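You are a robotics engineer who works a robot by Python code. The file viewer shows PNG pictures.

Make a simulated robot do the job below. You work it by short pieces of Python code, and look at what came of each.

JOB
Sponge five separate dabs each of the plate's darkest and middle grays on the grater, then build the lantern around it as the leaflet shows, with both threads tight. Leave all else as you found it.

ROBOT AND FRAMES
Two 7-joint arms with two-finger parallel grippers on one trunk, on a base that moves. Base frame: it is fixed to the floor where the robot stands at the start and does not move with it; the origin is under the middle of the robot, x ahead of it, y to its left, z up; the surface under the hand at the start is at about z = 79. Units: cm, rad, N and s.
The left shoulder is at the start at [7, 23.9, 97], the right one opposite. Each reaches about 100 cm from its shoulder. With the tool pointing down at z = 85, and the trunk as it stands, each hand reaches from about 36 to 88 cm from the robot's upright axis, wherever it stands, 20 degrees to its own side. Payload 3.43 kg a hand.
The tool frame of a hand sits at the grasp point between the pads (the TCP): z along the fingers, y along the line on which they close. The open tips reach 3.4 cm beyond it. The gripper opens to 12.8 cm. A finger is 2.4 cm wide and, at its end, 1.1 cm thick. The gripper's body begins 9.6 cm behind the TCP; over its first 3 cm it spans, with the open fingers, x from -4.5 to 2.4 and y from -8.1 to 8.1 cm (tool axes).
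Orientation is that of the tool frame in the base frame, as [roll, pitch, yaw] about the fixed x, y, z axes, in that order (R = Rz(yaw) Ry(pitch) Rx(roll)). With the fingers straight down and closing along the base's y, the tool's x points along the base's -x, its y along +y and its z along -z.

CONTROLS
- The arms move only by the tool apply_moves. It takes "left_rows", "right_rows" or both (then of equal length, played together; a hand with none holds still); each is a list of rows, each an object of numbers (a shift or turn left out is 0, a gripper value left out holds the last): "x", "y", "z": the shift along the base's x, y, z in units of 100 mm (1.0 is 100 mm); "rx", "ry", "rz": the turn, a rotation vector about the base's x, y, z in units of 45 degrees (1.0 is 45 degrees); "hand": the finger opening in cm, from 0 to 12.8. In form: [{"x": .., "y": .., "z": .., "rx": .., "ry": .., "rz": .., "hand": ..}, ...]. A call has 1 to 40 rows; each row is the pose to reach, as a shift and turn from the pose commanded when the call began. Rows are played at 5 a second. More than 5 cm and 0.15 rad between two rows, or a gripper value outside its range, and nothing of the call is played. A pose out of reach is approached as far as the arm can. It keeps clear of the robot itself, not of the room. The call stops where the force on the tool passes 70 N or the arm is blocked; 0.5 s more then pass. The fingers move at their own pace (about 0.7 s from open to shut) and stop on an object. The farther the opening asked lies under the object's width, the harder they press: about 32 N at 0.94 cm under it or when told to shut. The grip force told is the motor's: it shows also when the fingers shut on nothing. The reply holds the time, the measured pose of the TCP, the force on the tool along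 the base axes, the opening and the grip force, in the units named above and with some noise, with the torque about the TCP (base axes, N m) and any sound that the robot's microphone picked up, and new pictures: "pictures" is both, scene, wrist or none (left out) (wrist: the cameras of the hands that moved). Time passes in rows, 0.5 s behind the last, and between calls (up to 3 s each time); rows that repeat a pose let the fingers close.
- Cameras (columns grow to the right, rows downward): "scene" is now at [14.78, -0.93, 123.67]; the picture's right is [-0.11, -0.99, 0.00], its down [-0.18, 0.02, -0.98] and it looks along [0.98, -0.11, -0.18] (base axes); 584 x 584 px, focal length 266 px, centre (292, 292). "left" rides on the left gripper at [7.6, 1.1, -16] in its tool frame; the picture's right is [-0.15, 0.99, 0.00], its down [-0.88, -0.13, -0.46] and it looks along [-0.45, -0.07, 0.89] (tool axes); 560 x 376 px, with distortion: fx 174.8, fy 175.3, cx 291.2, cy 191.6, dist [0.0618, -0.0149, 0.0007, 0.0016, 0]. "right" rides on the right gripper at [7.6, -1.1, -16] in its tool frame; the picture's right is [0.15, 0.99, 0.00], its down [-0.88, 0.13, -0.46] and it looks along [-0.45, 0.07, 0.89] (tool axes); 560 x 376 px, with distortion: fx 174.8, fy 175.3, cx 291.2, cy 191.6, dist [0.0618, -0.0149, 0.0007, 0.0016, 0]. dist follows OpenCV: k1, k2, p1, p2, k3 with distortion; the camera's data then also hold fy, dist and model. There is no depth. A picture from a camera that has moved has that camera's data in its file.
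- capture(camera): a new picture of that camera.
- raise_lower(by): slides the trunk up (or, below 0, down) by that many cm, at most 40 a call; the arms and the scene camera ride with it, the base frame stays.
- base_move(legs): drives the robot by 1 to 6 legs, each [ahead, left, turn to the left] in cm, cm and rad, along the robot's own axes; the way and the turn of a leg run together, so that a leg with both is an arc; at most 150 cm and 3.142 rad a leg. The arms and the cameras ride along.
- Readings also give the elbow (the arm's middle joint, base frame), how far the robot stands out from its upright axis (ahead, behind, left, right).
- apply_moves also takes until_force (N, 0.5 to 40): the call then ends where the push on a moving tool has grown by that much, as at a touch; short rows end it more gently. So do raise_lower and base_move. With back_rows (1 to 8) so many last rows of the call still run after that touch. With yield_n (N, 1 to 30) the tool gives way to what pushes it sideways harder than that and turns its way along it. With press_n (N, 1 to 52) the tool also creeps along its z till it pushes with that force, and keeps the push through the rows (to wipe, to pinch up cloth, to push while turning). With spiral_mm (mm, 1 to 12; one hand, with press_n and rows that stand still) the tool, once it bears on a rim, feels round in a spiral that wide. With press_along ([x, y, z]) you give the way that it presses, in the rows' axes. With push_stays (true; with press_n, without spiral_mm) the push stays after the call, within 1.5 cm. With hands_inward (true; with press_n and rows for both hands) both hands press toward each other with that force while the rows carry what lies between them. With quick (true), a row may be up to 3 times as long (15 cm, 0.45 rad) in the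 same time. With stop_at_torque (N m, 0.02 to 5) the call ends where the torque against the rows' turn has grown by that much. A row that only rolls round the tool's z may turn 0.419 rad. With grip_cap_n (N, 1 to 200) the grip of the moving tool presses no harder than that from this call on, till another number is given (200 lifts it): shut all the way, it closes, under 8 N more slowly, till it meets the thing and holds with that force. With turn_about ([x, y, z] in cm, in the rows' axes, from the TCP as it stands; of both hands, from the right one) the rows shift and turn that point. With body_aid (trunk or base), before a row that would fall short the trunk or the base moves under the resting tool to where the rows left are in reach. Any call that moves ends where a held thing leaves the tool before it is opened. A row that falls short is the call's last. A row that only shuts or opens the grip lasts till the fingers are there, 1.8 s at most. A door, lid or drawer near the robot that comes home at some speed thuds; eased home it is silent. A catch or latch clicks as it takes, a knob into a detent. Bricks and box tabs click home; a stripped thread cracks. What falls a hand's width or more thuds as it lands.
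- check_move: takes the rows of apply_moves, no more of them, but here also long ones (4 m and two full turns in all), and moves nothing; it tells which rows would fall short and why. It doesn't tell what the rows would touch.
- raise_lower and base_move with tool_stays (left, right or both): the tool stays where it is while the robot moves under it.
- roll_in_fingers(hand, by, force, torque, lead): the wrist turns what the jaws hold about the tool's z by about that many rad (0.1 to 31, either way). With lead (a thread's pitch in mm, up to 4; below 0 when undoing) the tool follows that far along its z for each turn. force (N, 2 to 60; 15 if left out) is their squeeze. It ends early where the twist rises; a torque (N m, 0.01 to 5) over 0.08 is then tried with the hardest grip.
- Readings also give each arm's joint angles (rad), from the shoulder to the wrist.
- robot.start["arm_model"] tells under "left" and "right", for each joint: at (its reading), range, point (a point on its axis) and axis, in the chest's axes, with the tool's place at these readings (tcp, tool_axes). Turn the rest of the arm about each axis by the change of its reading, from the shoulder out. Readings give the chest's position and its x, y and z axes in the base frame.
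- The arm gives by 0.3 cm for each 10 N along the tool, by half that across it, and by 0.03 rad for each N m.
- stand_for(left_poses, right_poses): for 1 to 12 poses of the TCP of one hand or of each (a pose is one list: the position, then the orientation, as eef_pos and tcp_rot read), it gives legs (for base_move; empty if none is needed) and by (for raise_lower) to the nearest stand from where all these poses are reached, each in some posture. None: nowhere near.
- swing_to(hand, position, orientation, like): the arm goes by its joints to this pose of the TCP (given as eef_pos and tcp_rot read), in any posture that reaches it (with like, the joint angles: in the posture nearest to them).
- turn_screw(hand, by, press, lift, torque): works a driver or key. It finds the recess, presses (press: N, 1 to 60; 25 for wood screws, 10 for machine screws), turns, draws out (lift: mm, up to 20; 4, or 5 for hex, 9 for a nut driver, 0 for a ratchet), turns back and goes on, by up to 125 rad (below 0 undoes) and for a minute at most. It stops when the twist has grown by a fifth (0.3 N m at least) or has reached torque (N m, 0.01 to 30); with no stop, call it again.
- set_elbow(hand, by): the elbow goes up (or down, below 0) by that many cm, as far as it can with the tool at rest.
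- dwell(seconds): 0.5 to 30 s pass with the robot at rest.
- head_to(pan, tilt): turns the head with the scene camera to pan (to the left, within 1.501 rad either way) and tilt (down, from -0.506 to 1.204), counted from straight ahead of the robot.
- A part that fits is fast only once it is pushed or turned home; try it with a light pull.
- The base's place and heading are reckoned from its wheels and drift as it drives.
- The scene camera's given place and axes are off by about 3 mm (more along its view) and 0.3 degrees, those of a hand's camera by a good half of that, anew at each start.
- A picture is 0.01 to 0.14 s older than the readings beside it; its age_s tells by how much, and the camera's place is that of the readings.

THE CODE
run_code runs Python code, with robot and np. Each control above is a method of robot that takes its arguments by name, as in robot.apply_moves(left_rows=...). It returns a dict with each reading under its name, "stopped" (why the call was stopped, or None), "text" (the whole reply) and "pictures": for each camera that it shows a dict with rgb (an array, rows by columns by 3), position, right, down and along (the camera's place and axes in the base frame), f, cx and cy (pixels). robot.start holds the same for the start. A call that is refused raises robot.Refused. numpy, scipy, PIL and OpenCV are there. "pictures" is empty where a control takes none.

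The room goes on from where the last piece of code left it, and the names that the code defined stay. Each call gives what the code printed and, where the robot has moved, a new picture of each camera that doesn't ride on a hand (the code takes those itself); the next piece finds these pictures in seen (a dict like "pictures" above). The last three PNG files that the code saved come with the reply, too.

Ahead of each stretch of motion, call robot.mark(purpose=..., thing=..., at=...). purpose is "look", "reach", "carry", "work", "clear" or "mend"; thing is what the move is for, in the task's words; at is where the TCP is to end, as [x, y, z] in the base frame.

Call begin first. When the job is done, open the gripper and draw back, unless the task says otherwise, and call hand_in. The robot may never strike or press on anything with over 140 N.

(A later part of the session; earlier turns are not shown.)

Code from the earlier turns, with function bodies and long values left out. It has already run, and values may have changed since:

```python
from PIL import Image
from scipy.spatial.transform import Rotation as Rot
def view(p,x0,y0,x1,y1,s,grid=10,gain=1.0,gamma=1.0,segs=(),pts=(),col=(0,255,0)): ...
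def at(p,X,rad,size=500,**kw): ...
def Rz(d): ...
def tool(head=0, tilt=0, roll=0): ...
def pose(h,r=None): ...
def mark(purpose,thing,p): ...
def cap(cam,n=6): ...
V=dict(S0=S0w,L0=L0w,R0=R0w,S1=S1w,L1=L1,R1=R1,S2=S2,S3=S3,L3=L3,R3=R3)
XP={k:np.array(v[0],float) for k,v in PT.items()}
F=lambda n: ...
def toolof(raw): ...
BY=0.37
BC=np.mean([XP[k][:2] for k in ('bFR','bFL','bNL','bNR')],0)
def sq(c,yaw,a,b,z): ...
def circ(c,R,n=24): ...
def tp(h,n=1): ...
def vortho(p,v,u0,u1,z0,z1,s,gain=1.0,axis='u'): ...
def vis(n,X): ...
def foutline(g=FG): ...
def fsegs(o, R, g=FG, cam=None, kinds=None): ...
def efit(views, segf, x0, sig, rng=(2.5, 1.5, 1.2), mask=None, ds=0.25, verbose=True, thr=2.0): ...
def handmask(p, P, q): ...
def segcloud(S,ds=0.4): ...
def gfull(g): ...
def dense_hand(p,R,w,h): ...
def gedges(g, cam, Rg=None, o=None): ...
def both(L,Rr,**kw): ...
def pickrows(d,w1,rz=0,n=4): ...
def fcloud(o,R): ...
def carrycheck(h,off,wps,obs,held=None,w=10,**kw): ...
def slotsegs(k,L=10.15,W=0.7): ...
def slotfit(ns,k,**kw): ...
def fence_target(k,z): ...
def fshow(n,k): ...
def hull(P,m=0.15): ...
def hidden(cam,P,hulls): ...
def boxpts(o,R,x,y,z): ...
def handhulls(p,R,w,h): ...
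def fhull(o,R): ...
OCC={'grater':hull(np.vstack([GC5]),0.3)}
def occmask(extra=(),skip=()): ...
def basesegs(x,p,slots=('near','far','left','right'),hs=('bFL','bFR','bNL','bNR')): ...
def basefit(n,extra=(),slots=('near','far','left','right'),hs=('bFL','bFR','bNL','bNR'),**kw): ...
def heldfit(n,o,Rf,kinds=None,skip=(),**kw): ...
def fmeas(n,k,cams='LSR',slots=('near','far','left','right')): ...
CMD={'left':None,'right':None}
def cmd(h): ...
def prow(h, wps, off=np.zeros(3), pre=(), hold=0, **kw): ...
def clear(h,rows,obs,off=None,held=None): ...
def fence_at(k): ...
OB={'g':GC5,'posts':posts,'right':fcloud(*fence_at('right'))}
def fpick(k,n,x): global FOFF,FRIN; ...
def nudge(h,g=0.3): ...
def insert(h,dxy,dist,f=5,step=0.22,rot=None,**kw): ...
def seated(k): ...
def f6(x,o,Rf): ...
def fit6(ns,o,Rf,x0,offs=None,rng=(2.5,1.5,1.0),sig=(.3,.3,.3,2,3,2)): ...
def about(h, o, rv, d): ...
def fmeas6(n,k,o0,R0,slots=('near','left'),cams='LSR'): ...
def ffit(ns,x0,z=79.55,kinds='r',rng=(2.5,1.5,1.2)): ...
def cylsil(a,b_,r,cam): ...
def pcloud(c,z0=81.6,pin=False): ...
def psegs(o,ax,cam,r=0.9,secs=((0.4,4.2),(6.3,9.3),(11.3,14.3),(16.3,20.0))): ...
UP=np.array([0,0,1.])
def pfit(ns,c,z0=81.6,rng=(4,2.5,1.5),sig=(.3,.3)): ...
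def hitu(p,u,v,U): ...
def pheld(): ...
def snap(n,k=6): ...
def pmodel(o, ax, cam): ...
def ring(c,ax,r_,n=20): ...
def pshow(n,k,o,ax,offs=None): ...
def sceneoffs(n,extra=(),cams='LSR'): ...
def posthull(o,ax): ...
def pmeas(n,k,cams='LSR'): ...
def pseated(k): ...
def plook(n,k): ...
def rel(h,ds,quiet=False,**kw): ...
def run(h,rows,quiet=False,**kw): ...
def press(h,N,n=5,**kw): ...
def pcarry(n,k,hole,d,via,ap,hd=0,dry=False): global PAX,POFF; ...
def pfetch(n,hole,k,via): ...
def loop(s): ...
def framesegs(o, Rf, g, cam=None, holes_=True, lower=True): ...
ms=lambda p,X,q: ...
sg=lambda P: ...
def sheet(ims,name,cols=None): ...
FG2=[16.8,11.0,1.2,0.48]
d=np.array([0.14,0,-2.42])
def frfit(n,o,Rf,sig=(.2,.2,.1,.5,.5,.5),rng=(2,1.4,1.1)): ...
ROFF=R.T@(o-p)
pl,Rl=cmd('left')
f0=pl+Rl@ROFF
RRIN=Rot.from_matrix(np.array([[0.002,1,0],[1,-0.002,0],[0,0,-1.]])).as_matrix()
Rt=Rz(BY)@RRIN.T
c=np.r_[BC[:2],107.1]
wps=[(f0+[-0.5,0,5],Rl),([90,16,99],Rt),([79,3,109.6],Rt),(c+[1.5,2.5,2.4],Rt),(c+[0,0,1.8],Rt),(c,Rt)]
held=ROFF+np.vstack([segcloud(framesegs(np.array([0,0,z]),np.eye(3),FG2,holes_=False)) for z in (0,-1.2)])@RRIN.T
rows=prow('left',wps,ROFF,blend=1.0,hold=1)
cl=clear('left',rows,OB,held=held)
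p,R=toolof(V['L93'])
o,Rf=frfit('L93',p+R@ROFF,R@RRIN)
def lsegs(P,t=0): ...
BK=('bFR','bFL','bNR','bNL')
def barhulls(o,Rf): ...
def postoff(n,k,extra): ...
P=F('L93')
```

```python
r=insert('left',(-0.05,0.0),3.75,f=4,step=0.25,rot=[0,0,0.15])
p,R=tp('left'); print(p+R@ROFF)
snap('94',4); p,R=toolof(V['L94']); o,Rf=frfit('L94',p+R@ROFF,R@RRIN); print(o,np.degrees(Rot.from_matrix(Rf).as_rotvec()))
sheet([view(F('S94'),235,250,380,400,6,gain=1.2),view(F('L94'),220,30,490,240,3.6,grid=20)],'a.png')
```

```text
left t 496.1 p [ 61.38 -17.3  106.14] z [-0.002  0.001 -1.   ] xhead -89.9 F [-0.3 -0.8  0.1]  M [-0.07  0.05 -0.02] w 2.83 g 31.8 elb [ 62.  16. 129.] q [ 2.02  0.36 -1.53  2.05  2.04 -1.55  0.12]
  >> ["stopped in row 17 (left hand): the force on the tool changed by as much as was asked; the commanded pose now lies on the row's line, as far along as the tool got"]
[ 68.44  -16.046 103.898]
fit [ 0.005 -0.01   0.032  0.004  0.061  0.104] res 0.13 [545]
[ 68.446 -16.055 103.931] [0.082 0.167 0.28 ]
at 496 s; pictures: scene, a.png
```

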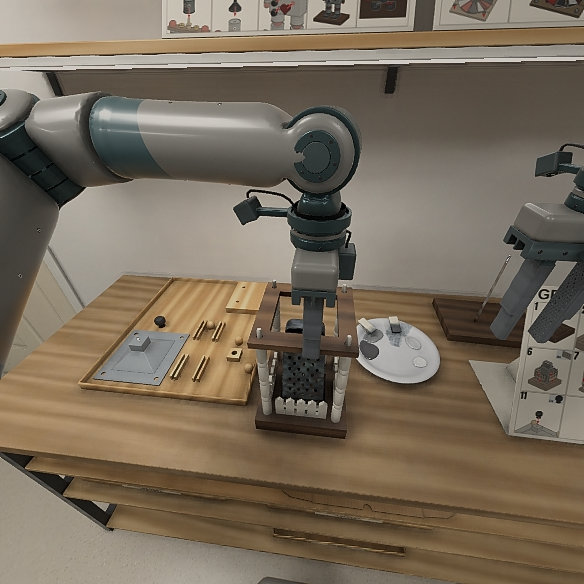

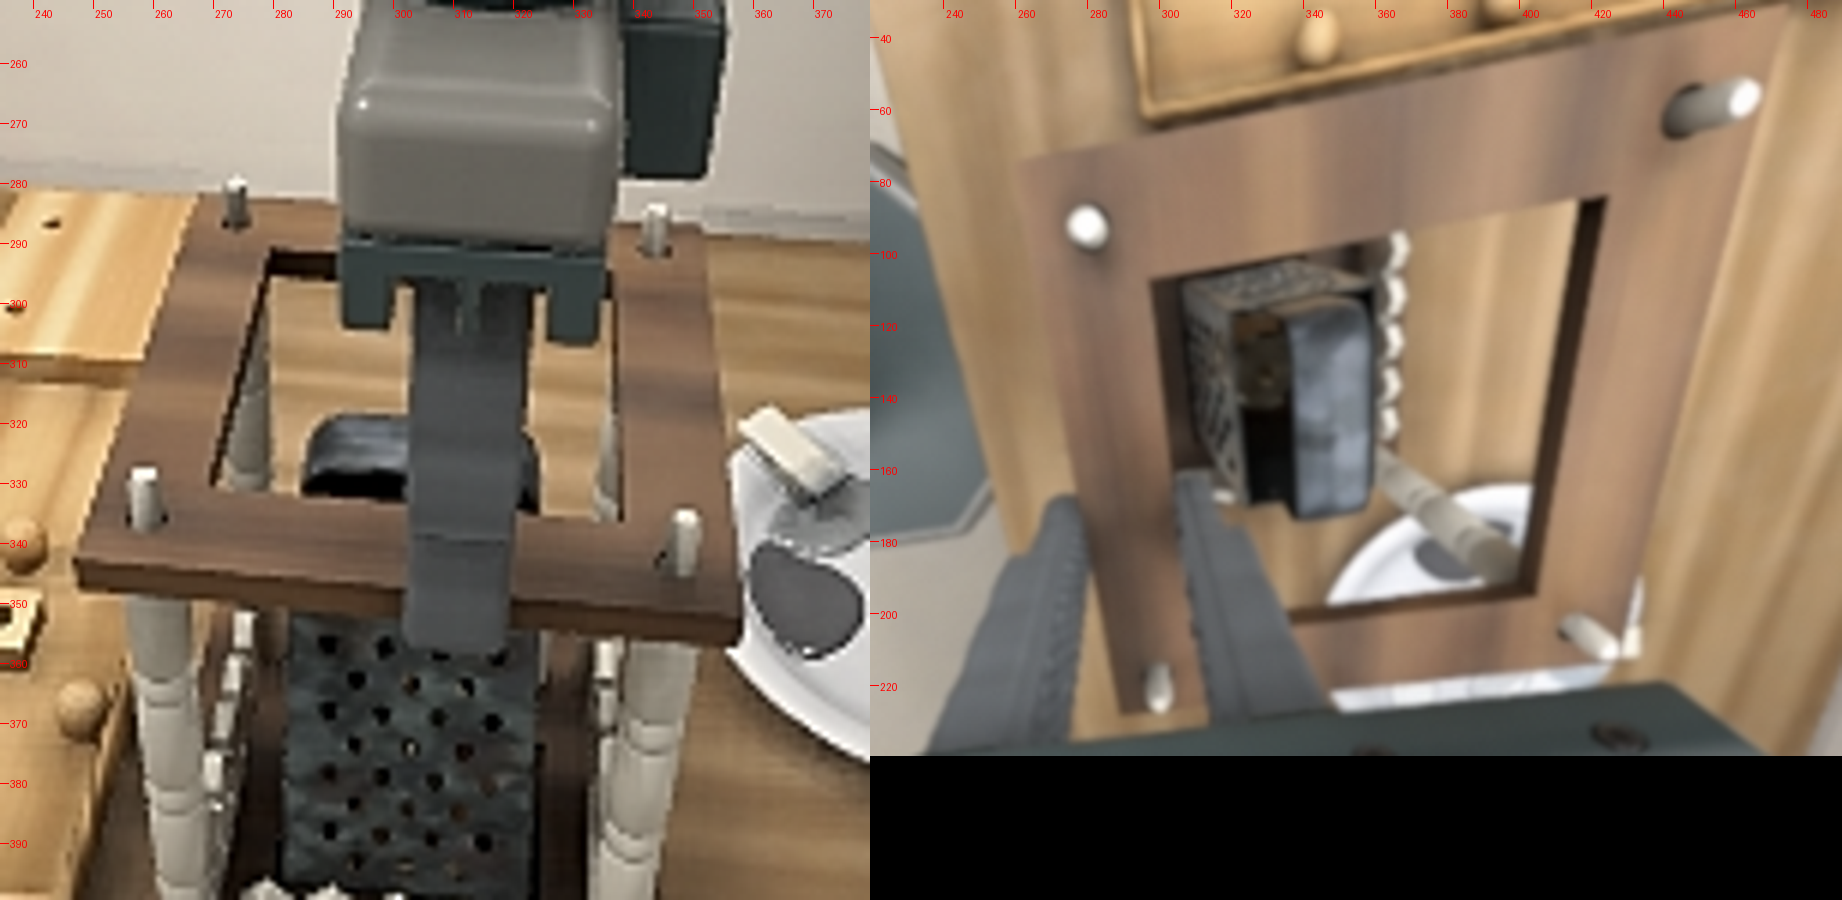

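```python
def roofsegs(o,Rf,g,cam=None,boss=True):
    # o: centre of the plate's top; g: plate, pyramid foot, boss side, boss top, boss foot, hole radius
    W=lambda s:[o+Rf@q for q in s]
    S=loop(W(sq([0,0],0,g[0],g[0],0)))
    for a in (-1,1):
        for b_ in (-1,1): S+=loop(W(circ([6.8*a,6.8*b_,0],g[5],10)))
    if boss: S+=loop(W(sq([0,0],0,g[2],g[2],g[3])))
    return S
ns=['L50','L68','L73','L75','L78','L3','L1','S89','S93','L55']
x=efit([F(n) for n in ns],lambda x,p:roofsegs(x[:3],Rz(x[3]),[x[4],12,x[5],x[6],3,x[7]]),[74.6,26.05,80,0.55,16.8,3.6,5.2,0.5],[.3,.3,.2,1,.5,.5,.8,.05],rng=(5,3,1.5,1.2),mask=handmask,ds=0.25)
RFX=x.copy(); RG2=[x[4],12,x[5],x[6],3,x[7]]
sheet([at(F(n),x[:3]+[0,0,2],12,800,segs=roofsegs(x[:3],Rz(x[3]),RG2)) for n in ('L50','L68','L3','S93')],'a.png',2)
```

```text
fit [74.627 26.066 80.1    0.358 16.817  3.346  5.113  0.492] res 0.30 [196, 268, 257, 115, 207, 360, 199, 283, 287, 197]
at 496 s; pictures: a.png
```

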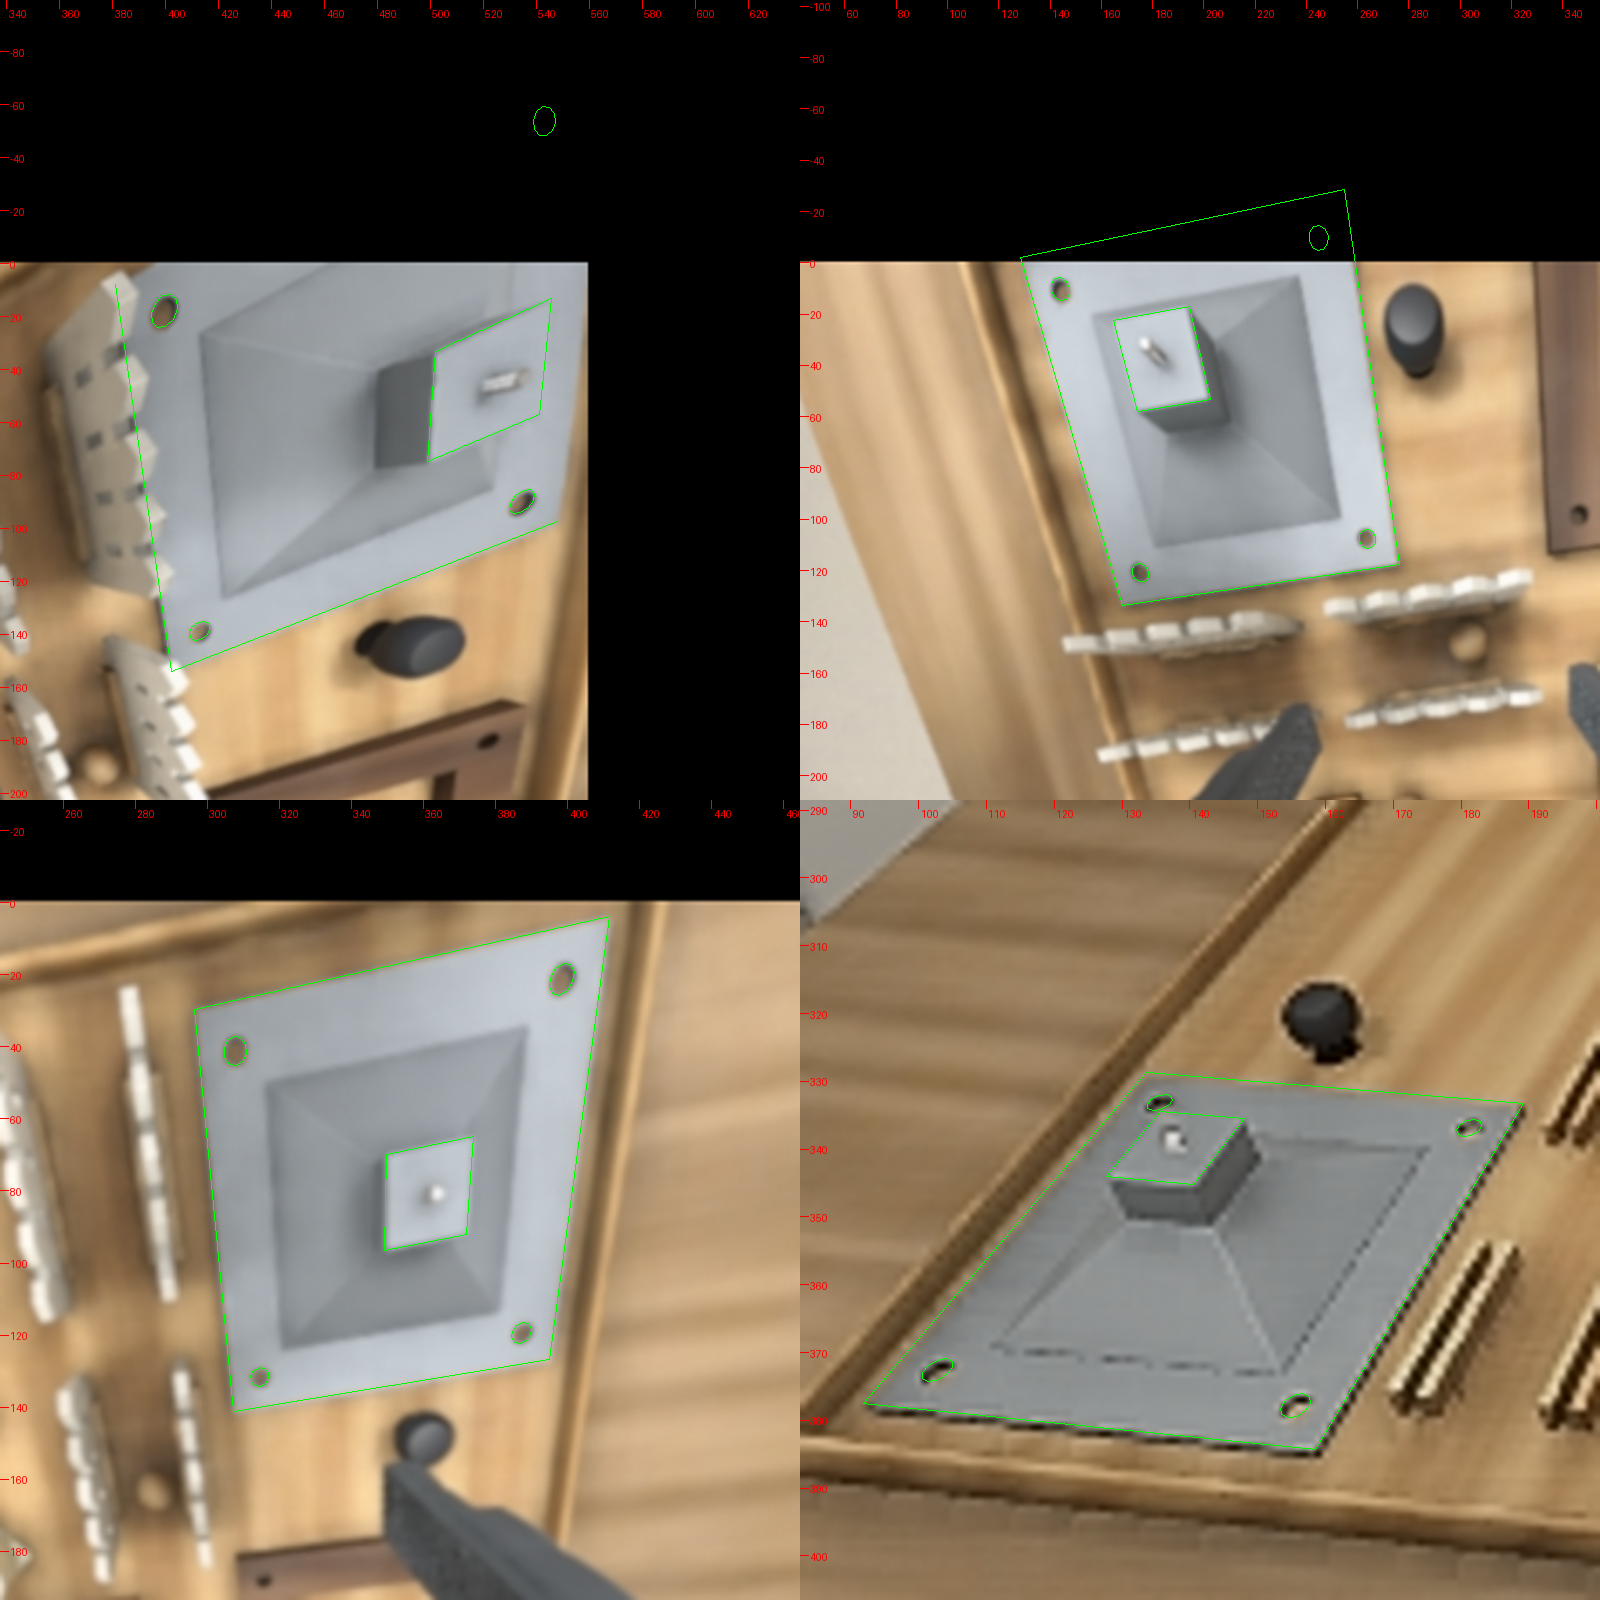

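```python
p,R=tp('left'); m=0.5*(p+pose('left')[0]); t=np.r_[BC[:2],0]-R@ROFF; CMD['left']=(np.r_[0.5*(m[:2]+t[:2]),m[2]],R); pl,Rl=CMD['left']
OB['frame']=np.vstack([segcloud(framesegs(np.r_[BC[:2],z],Rz(BY),FG2,holes_=False)) for z in (103.8,102.6)])
RR=tool(-90+RFX[3],0); tf=np.r_[RFX[:2],89.4]
pre=[(0,0,0,{'hand':4.2}),(0,0,0.05,{'hand':4.3})]
wps=[(pl+[0,0,5.5],Rl,4.6),([64,-4,111.5],RR,5.3),([72,18,101],RR,5.3),(tf+[0,0,3],RR,5.3),(tf,RR,5.3)]
rows=prow('left',wps,pre=pre,blend=1.3,hold=1); cl=clear('left',rows[1:],OB); print(len(rows),cl)
assert min(v[0] for k,v in cl.items() if k!='frame')>1.2 and cl['frame'][0]>0.5
mark('reach','roof',tf-[0,0,2.5])
r=run('left',rows); nudge('left'); snap('95')
p,R=toolof(V['L95']); print(p,CMD['left'][0]); P=F('L95')
x=efit([P],lambda x,p:roofsegs(x[:3],Rz(x[3]),[16.8,12,x[4],x[5],3,x[6]]),[*RFX[:4],3.4,5.15,.5],[.2,.2,.1,.5,.1,.2,.05],rng=(2.5,1.5,1.2),mask=handmask,ds=0.15)
RG2=[16.8,12,x[4],x[5],3,x[6]]
sheet([view(P,190,60,410,240,5,grid=20,segs=roofsegs(x[:3],Rz(x[3]),RG2)),view(F('S95'),235,250,380,440,5,gain=1.2,segs=framesegs(np.r_[BC[:2],103.8],Rz(BY),FG2,F('S95')['position']))],'a.png')
```

```text
23 {'g': [3.8, 1], 'right': [16.1, 1], 'far': [18.6, 1], 'near': [15.7, 1], 'left': [17.0, 1], 'bFR': [10.1, 1], 'bFL': [8.1, 6], 'bNR': [3.8, 1], 'bNL': [2.8, 6], 'frame': [0.7, 1]}
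left t 501.9 p [74.56 26.16 89.3 ] z [-0.001  0.001 -1.   ] xhead -89.4 F [-0.8  0.1  0.4]  M [ 0.01 -0.03 -0.03] w 5.25 g 0.2 elb [ 44.  42. 113.] q [ 1.67  1.17 -1.64  1.78  1.61 -1.58 -0.95]
[74.554 25.992 89.427] [74.606 26.07  89.389]
fit [74.521 25.932 80.163  0.392  3.302  4.911  0.5  ] res 0.10 [451]
at 502 s; pictures: scene, a.png
```

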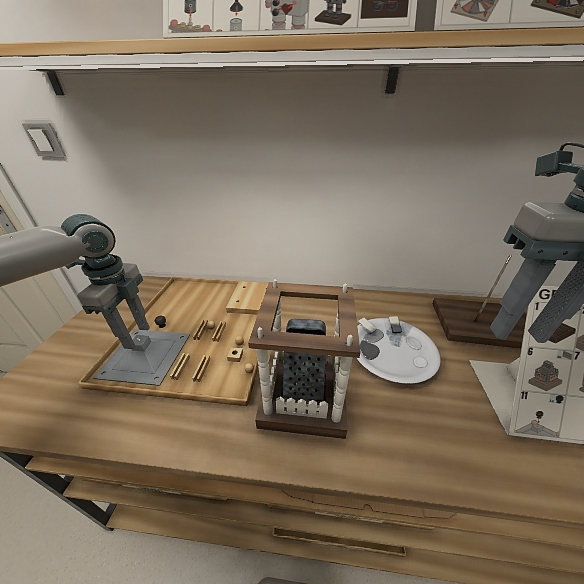

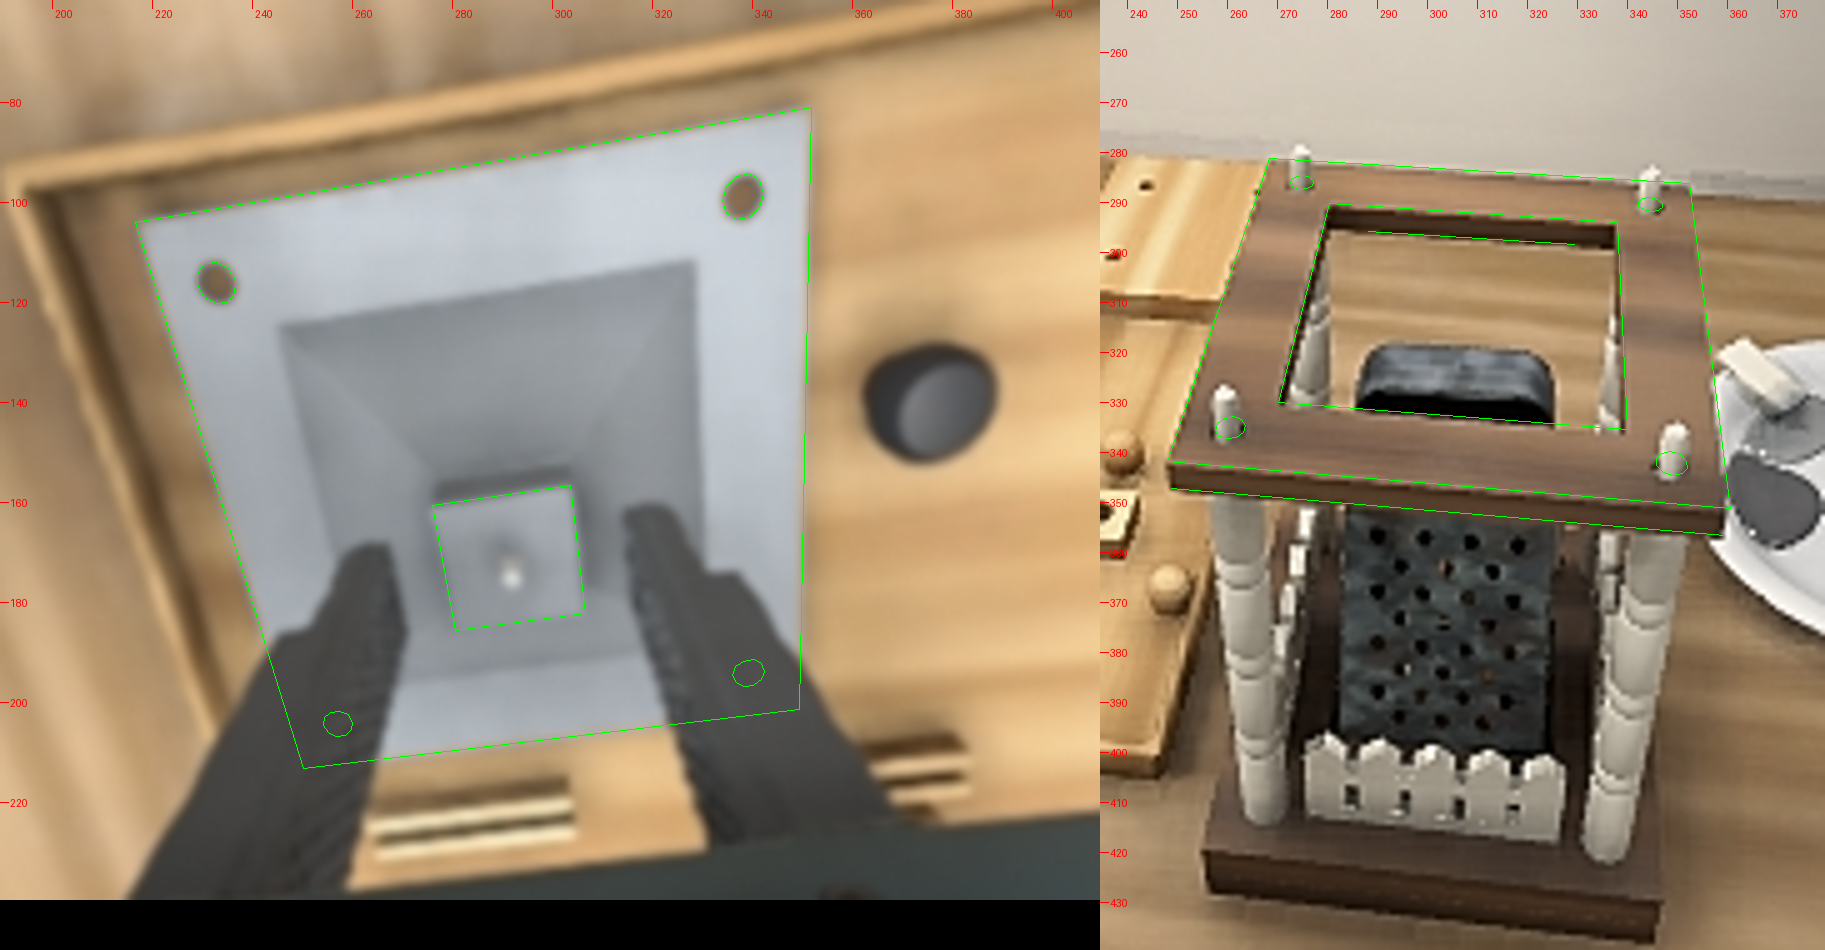

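```python
d=np.array([-0.02,-0.04,-2.48])
r=rel('left',[(0,0,d[2]*.35),(d[0],d[1],d[2]*.8),(*d,{'hand':4.6}),(*d,{'hand':3.9}),(*d,{'hand':0}),(*d,),(*d,),(*d,)]); nudge('left')
V['L96']=cap('left',6); p,R=toolof(V['L96'])
def rffit(ns,o,Rf,sig=(.2,.2,.1,.5,.5,.5),rng=(2,1.4,1.1)):
    def sf(x,p):
        oo,RR_=f6(x,o,Rf); return roofsegs(oo,RR_,RG2)
    x=efit([F(n) for n in ns],sf,[0]*6,sig,rng=rng,ds=0.15,mask=occmask(skip=list(OCC))); return f6(x,o,Rf)
o,Rf=rffit(['L96'],np.r_[p[:2],80.1],Rz(0.4))
ROFF=R.T@(o-p); RRIN=R.T@Rf; print(p,o,ROFF,RRIN.round(4))
assert 3.0<r['left_width']<3.5 and np.abs(ROFF[:2]).max()<0.4
RRIN=Rot.from_matrix(0.5*(RRIN+np.array([[0,1,0],[1,0,0],[0,0,-1.]]))).as_matrix()
pl,Rl=cmd('left'); f0=pl+Rl@ROFF
Rt=Rz(BY)@RRIN.T; c=np.r_[BC[:2],106.4]
wps=[(f0+[0,0,5],Rl),([72.5,17,100],Rt),([70,5,108.6],Rt),(c+[0,3,2.0],Rt),(c+[0,0,1.6],Rt),(c,Rt)]
held=ROFF+np.vstack([segcloud(roofsegs(np.array([0,0,z]),np.eye(3),RG2)[:4]) for z in (0,-0.5)])@RRIN.T
rows=prow('left',wps,ROFF,blend=1.0,hold=1); cl=clear('left',rows,OB,held=held); print(len(rows),cl)
assert min(min(v[0],v[2]) for v in cl.values())>0.9
mark('carry','roof',c-Rt@ROFF-[0,0,2.1])
r=run('left',rows); nudge('left'); snap('97')
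p,R=toolof(V['L97']); o,Rf=rffit(['L97'],p+R@ROFF,R@RRIN); print(o,np.degrees(Rot.from_matrix(Rf).as_rotvec()),R.T@(o-p))
fs=lambda P:framesegs(np.r_[BC[:2],103.8],Rz(BY),FG2,P['position'],holes_=False)
P=F('L97'); view(P,190,60,410,240,7,grid=20,segs=roofsegs(o,Rf,RG2)+[circ(XP[j]+[0,0,22.8],0.37) for j in BK]).save('a.png')
sheet([view(F('S97'),235,250,380,400,6,gain=1.2,segs=roofsegs(o,Rf,RG2)+fs(F('S97'))),view(F('R97'),0,0,200,190,5,segs=roofsegs(o,Rf,RG2)+fs(F('R97')))],'b.png')
```

```text
left t 504.4 p [74.37 26.   86.79] z [-0.003 -0.003 -1.   ] xhead -89.4 F [-0.1  0.1  0.2] Fm [ 0.49 -0.45  0.53] M [ 0.06  0.03 -0.01] w 3.33 g 32.4 elb [ 45.  43. 112.] q [ 1.62  1.17 -1.65  1.78  1.59 -1.54 -0.95]
fit [-0.006  0.074 -0.085 -0.139 -0.184  0.052] res 0.10 [422]
[74.374 26.037 86.779] [74.368 26.11  80.015] [0.078 0.014 6.764] [[-0.002  1.     0.002]
 [ 1.     0.002 -0.006]
 [-0.006  0.002 -1.   ]]
21 {'g': [9.0, 19, 7.0, 16], 'right': [22.6, 19, 18.2, 19], 'far': [22.3, 19, 18.2, 19], 'near': [22.3, 19, 18.2, 19], 'left': [22.7, 19, 18.2, 19], 'bFR': [7.7, 19, 1.3, 19], 'bFL': [7.1, 15, 1.3, 19], 'bNR': [7.7, 19, 1.3, 19], 'bNL': [7.5, 16, 1.3, 19], 'frame': [6.6, 19, 2.1, 19]}
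left t 509.6 p [ 68.42 -16.08 113.08] z [-0.003 -0.    -1.   ] xhead -89.4 F [-0.6 -0.7 -1.2]  M [0.05 0.01 0.01] w 3.33 g 31.8 elb [ 60.  17. 133.] q [ 2.14  0.36 -1.61  1.77  2.13 -1.62 -0.15]
fit [ 0.     0.006  0.022 -0.211 -0.132 -0.032] res 0.10 [416]
[ 68.446 -16.087 106.437] [-0.336 -0.324  0.44 ] [0.085 0.014 6.742]
at 510 s; pictures: scene, a.png, b.png
```

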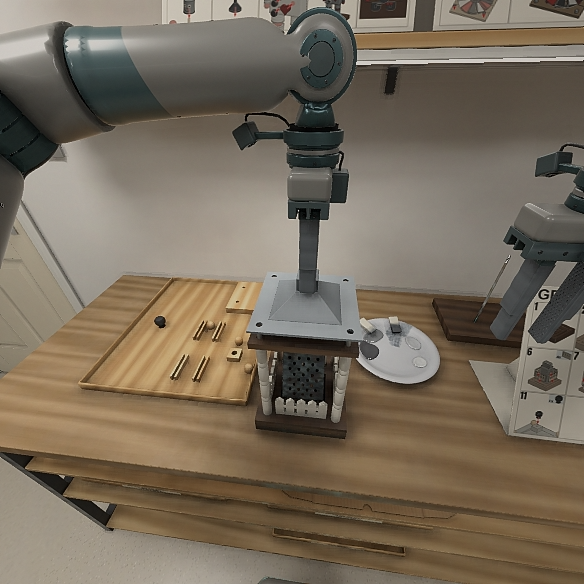

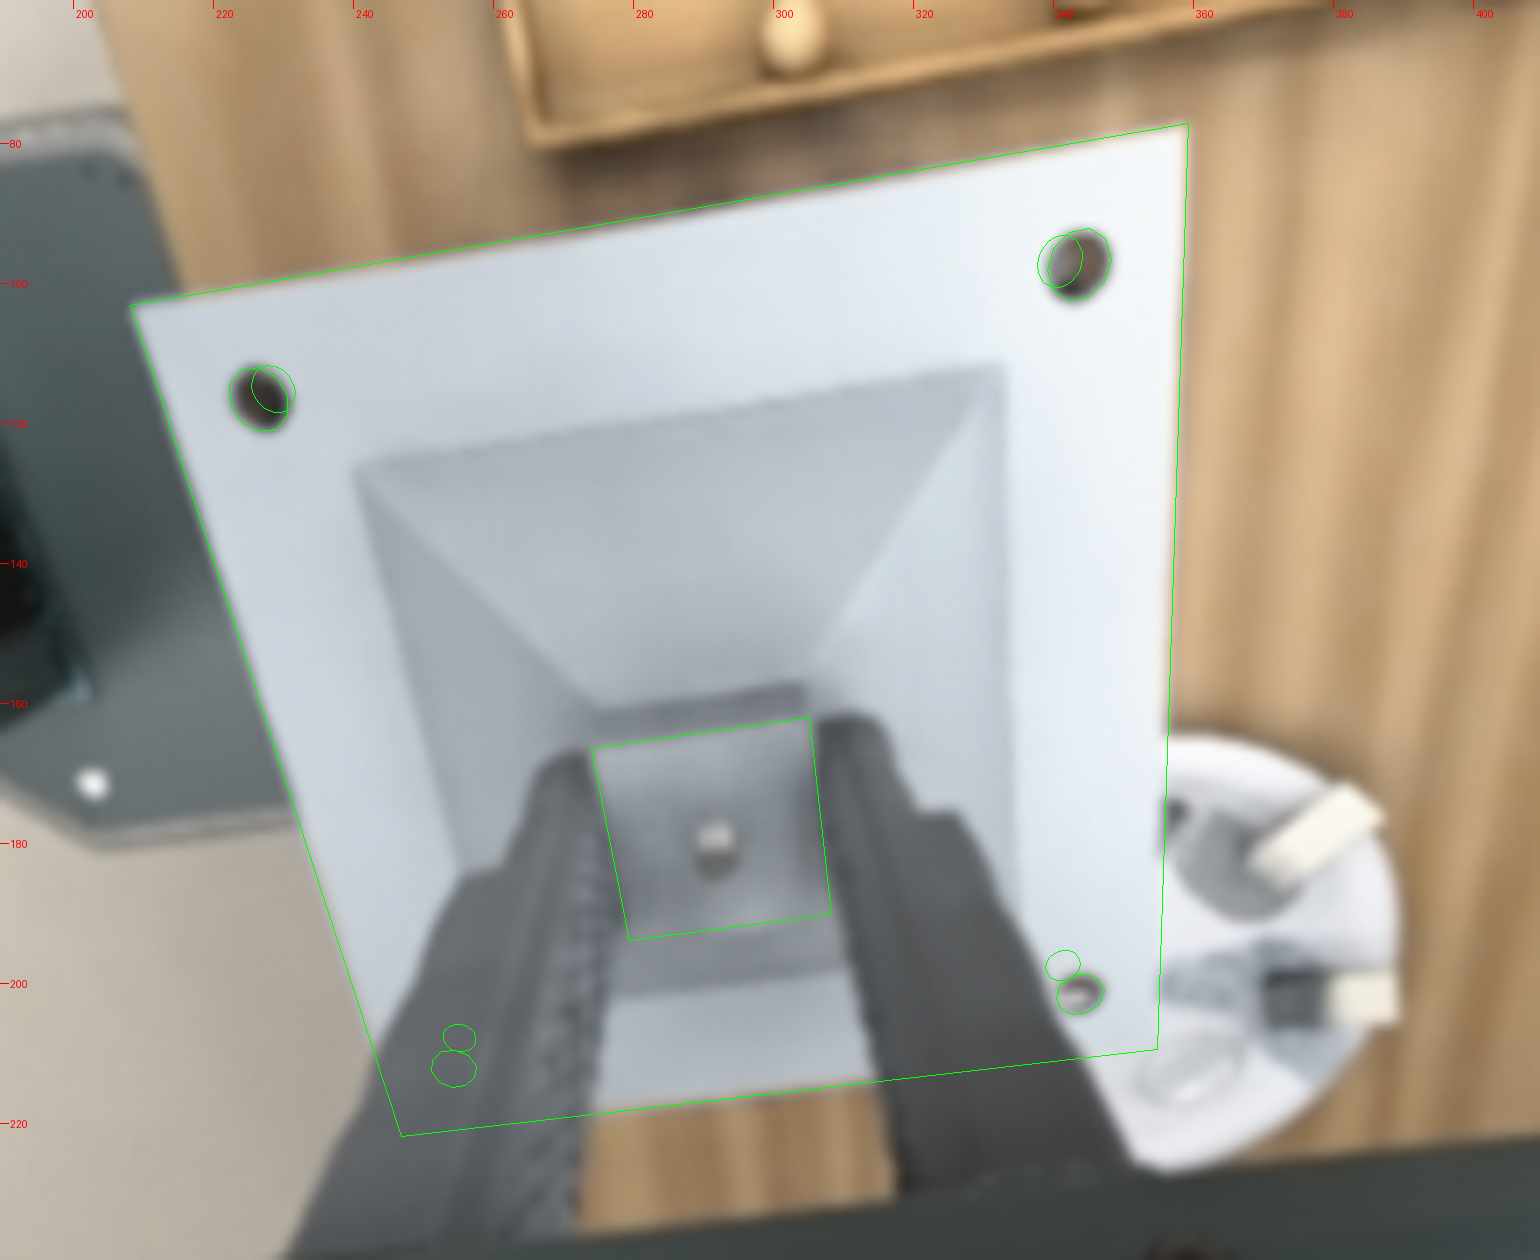

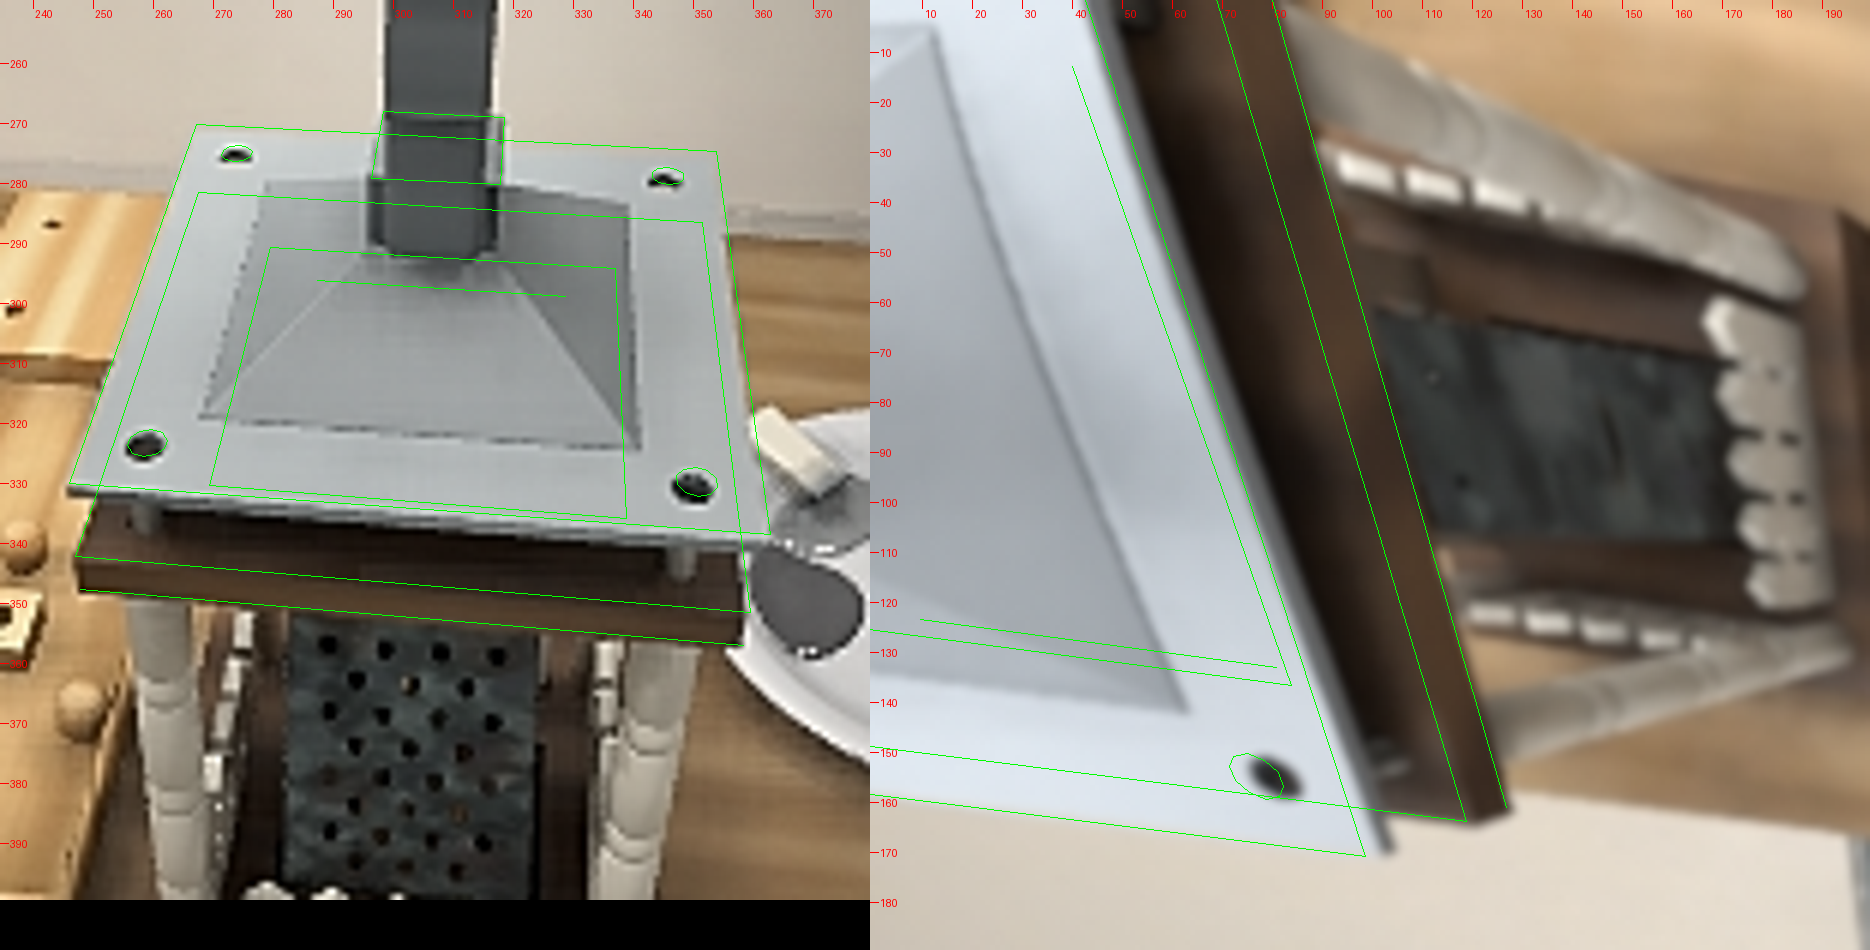

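```python
r=insert('left',(0.0,0.07),2.55,f=4,step=0.22)
p,R=tp('left'); print(p+R@ROFF)
snap('98',4)
sheet([view(F('S98'),235,250,380,400,6,gain=1.2),view(F('L98'),190,60,410,240,4.5,grid=20)],'a.png')
```

```text
left t 512.9 p [ 68.39 -15.88 111.07] z [-0.004 -0.    -1.   ] xhead -89.4 F [ 0.  -0.4 -1.1]  M [-0.01  0.1   0.02] w 3.33 g 32.2 elb [ 60.  17. 132.] q [ 2.12  0.37 -1.62  1.8   2.1  -1.6  -0.14]
  >> ["stopped in row 14 (left hand): the force on the tool changed by as much as was asked; the commanded pose now lies on the row's line, as far along as the tool got"]
[ 68.419 -15.965 104.201]
at 513 s; pictures: scene, a.png
```

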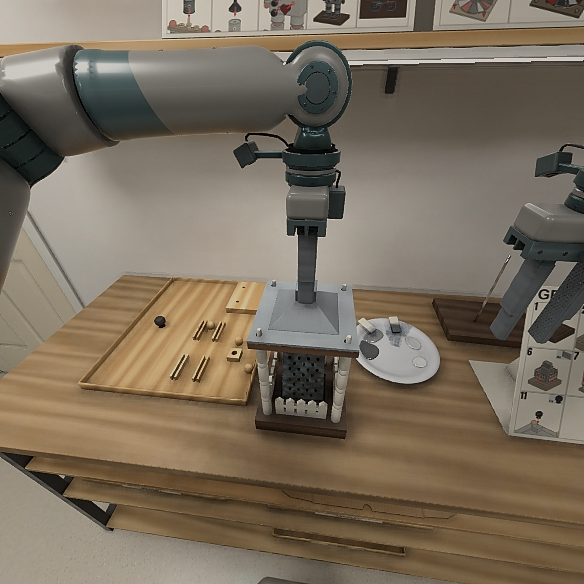

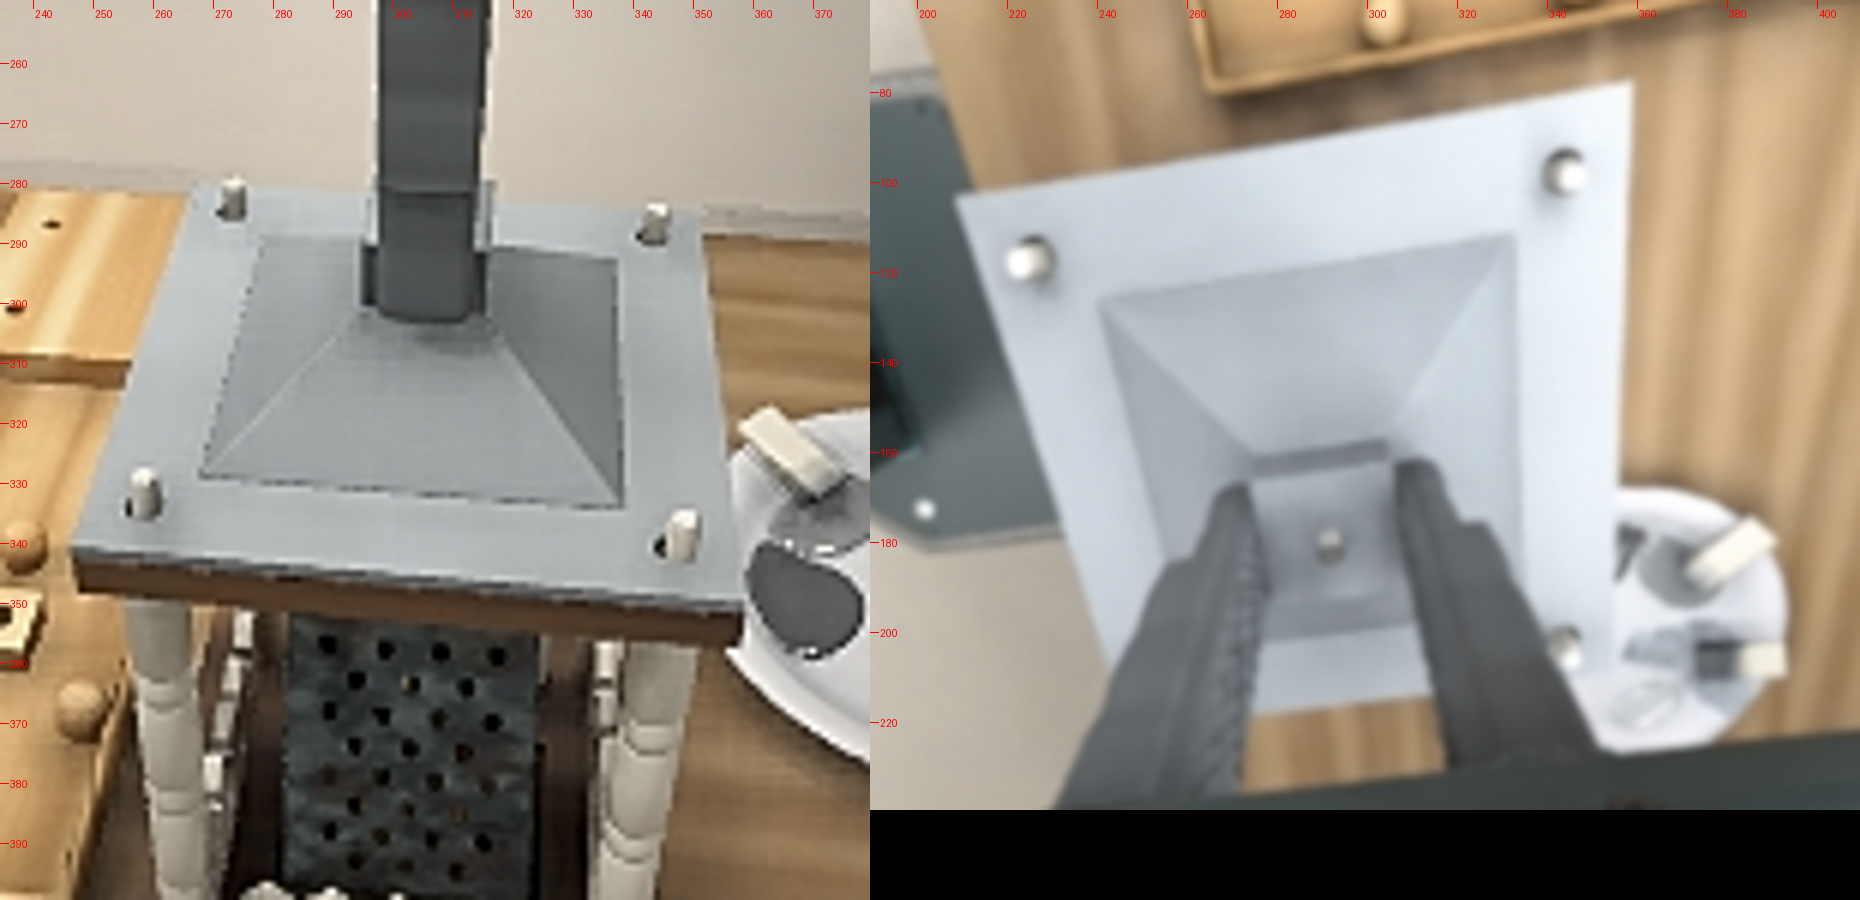

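```python
def sphsegs(c,r_,cam,n=20,zmin=None):
    v=cam-c; D=np.linalg.norm(v); v=v/D; a=np.cross(v,[0.01,0.02,1]); a/=np.linalg.norm(a); b_=np.cross(v,a); s=r_/D; k=np.sqrt(1-s*s)
    P=[c+r_*(s*v+k*(np.cos(t)*a+np.sin(t)*b_)) for t in np.linspace(0,2*np.pi,n+1)]
    return loop(P)
BD={}
for k,(c,ns) in dict(b1=((81.8,2.5),['L1','L3','L68','L75','L78','L82','S95','L93']),b2=((82.3,-2.1),['L1','L3','L78','S89','S78','L93','L44']),b3=((73,-2.3),['L50','L1','L3','L75','L78','L55','S78','L93','L97']),b4=((86.6,12.4),['L68','L69','L73','L75','L78','L3','S95'])).items():
    ns=[n for n in ns if vis(n,[*c,80.6])]
    BD[k]=efit([F(n) for n in ns],lambda x,p:sphsegs(x[:3],x[3],p['position']),[*c,80.6,1.1],[.4,.4,.2,.1],rng=(3,2,1.3),mask=handmask,ds=0.1)
ims=[]
for k,ns in dict(b1=('L75','L78','S95','L68'),b2=('L78','L3','S78','L93'),b3=('L50','L75','S78','L97'),b4=('L69','L78','S95','L73')).items():
    for n in ns: P=F(n); ims.append(at(P,BD[k][:3],2.6,450,segs=sphsegs(BD[k][:3],BD[k][3],P['position'])))
sheet(ims,'a.png',4)
```

```text
fit [81.503  2.532 80.24   0.992] res 0.46 [44, 45, 41, 0, 25, 42, 25]
fit [81.879 -2.033 80.671  1.034] res 0.50 [57, 57, 31, 37, 41, 46, 60]
fit [72.833 -2.291 81.036  0.933] res 0.41 [48, 42, 58, 39, 31, 0, 46, 52, 60]
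fit [86.543 12.676 81.239  0.977] res 0.53 [46, 46, 38, 52, 37, 45, 53]
at 513 s; pictures: a.png
```

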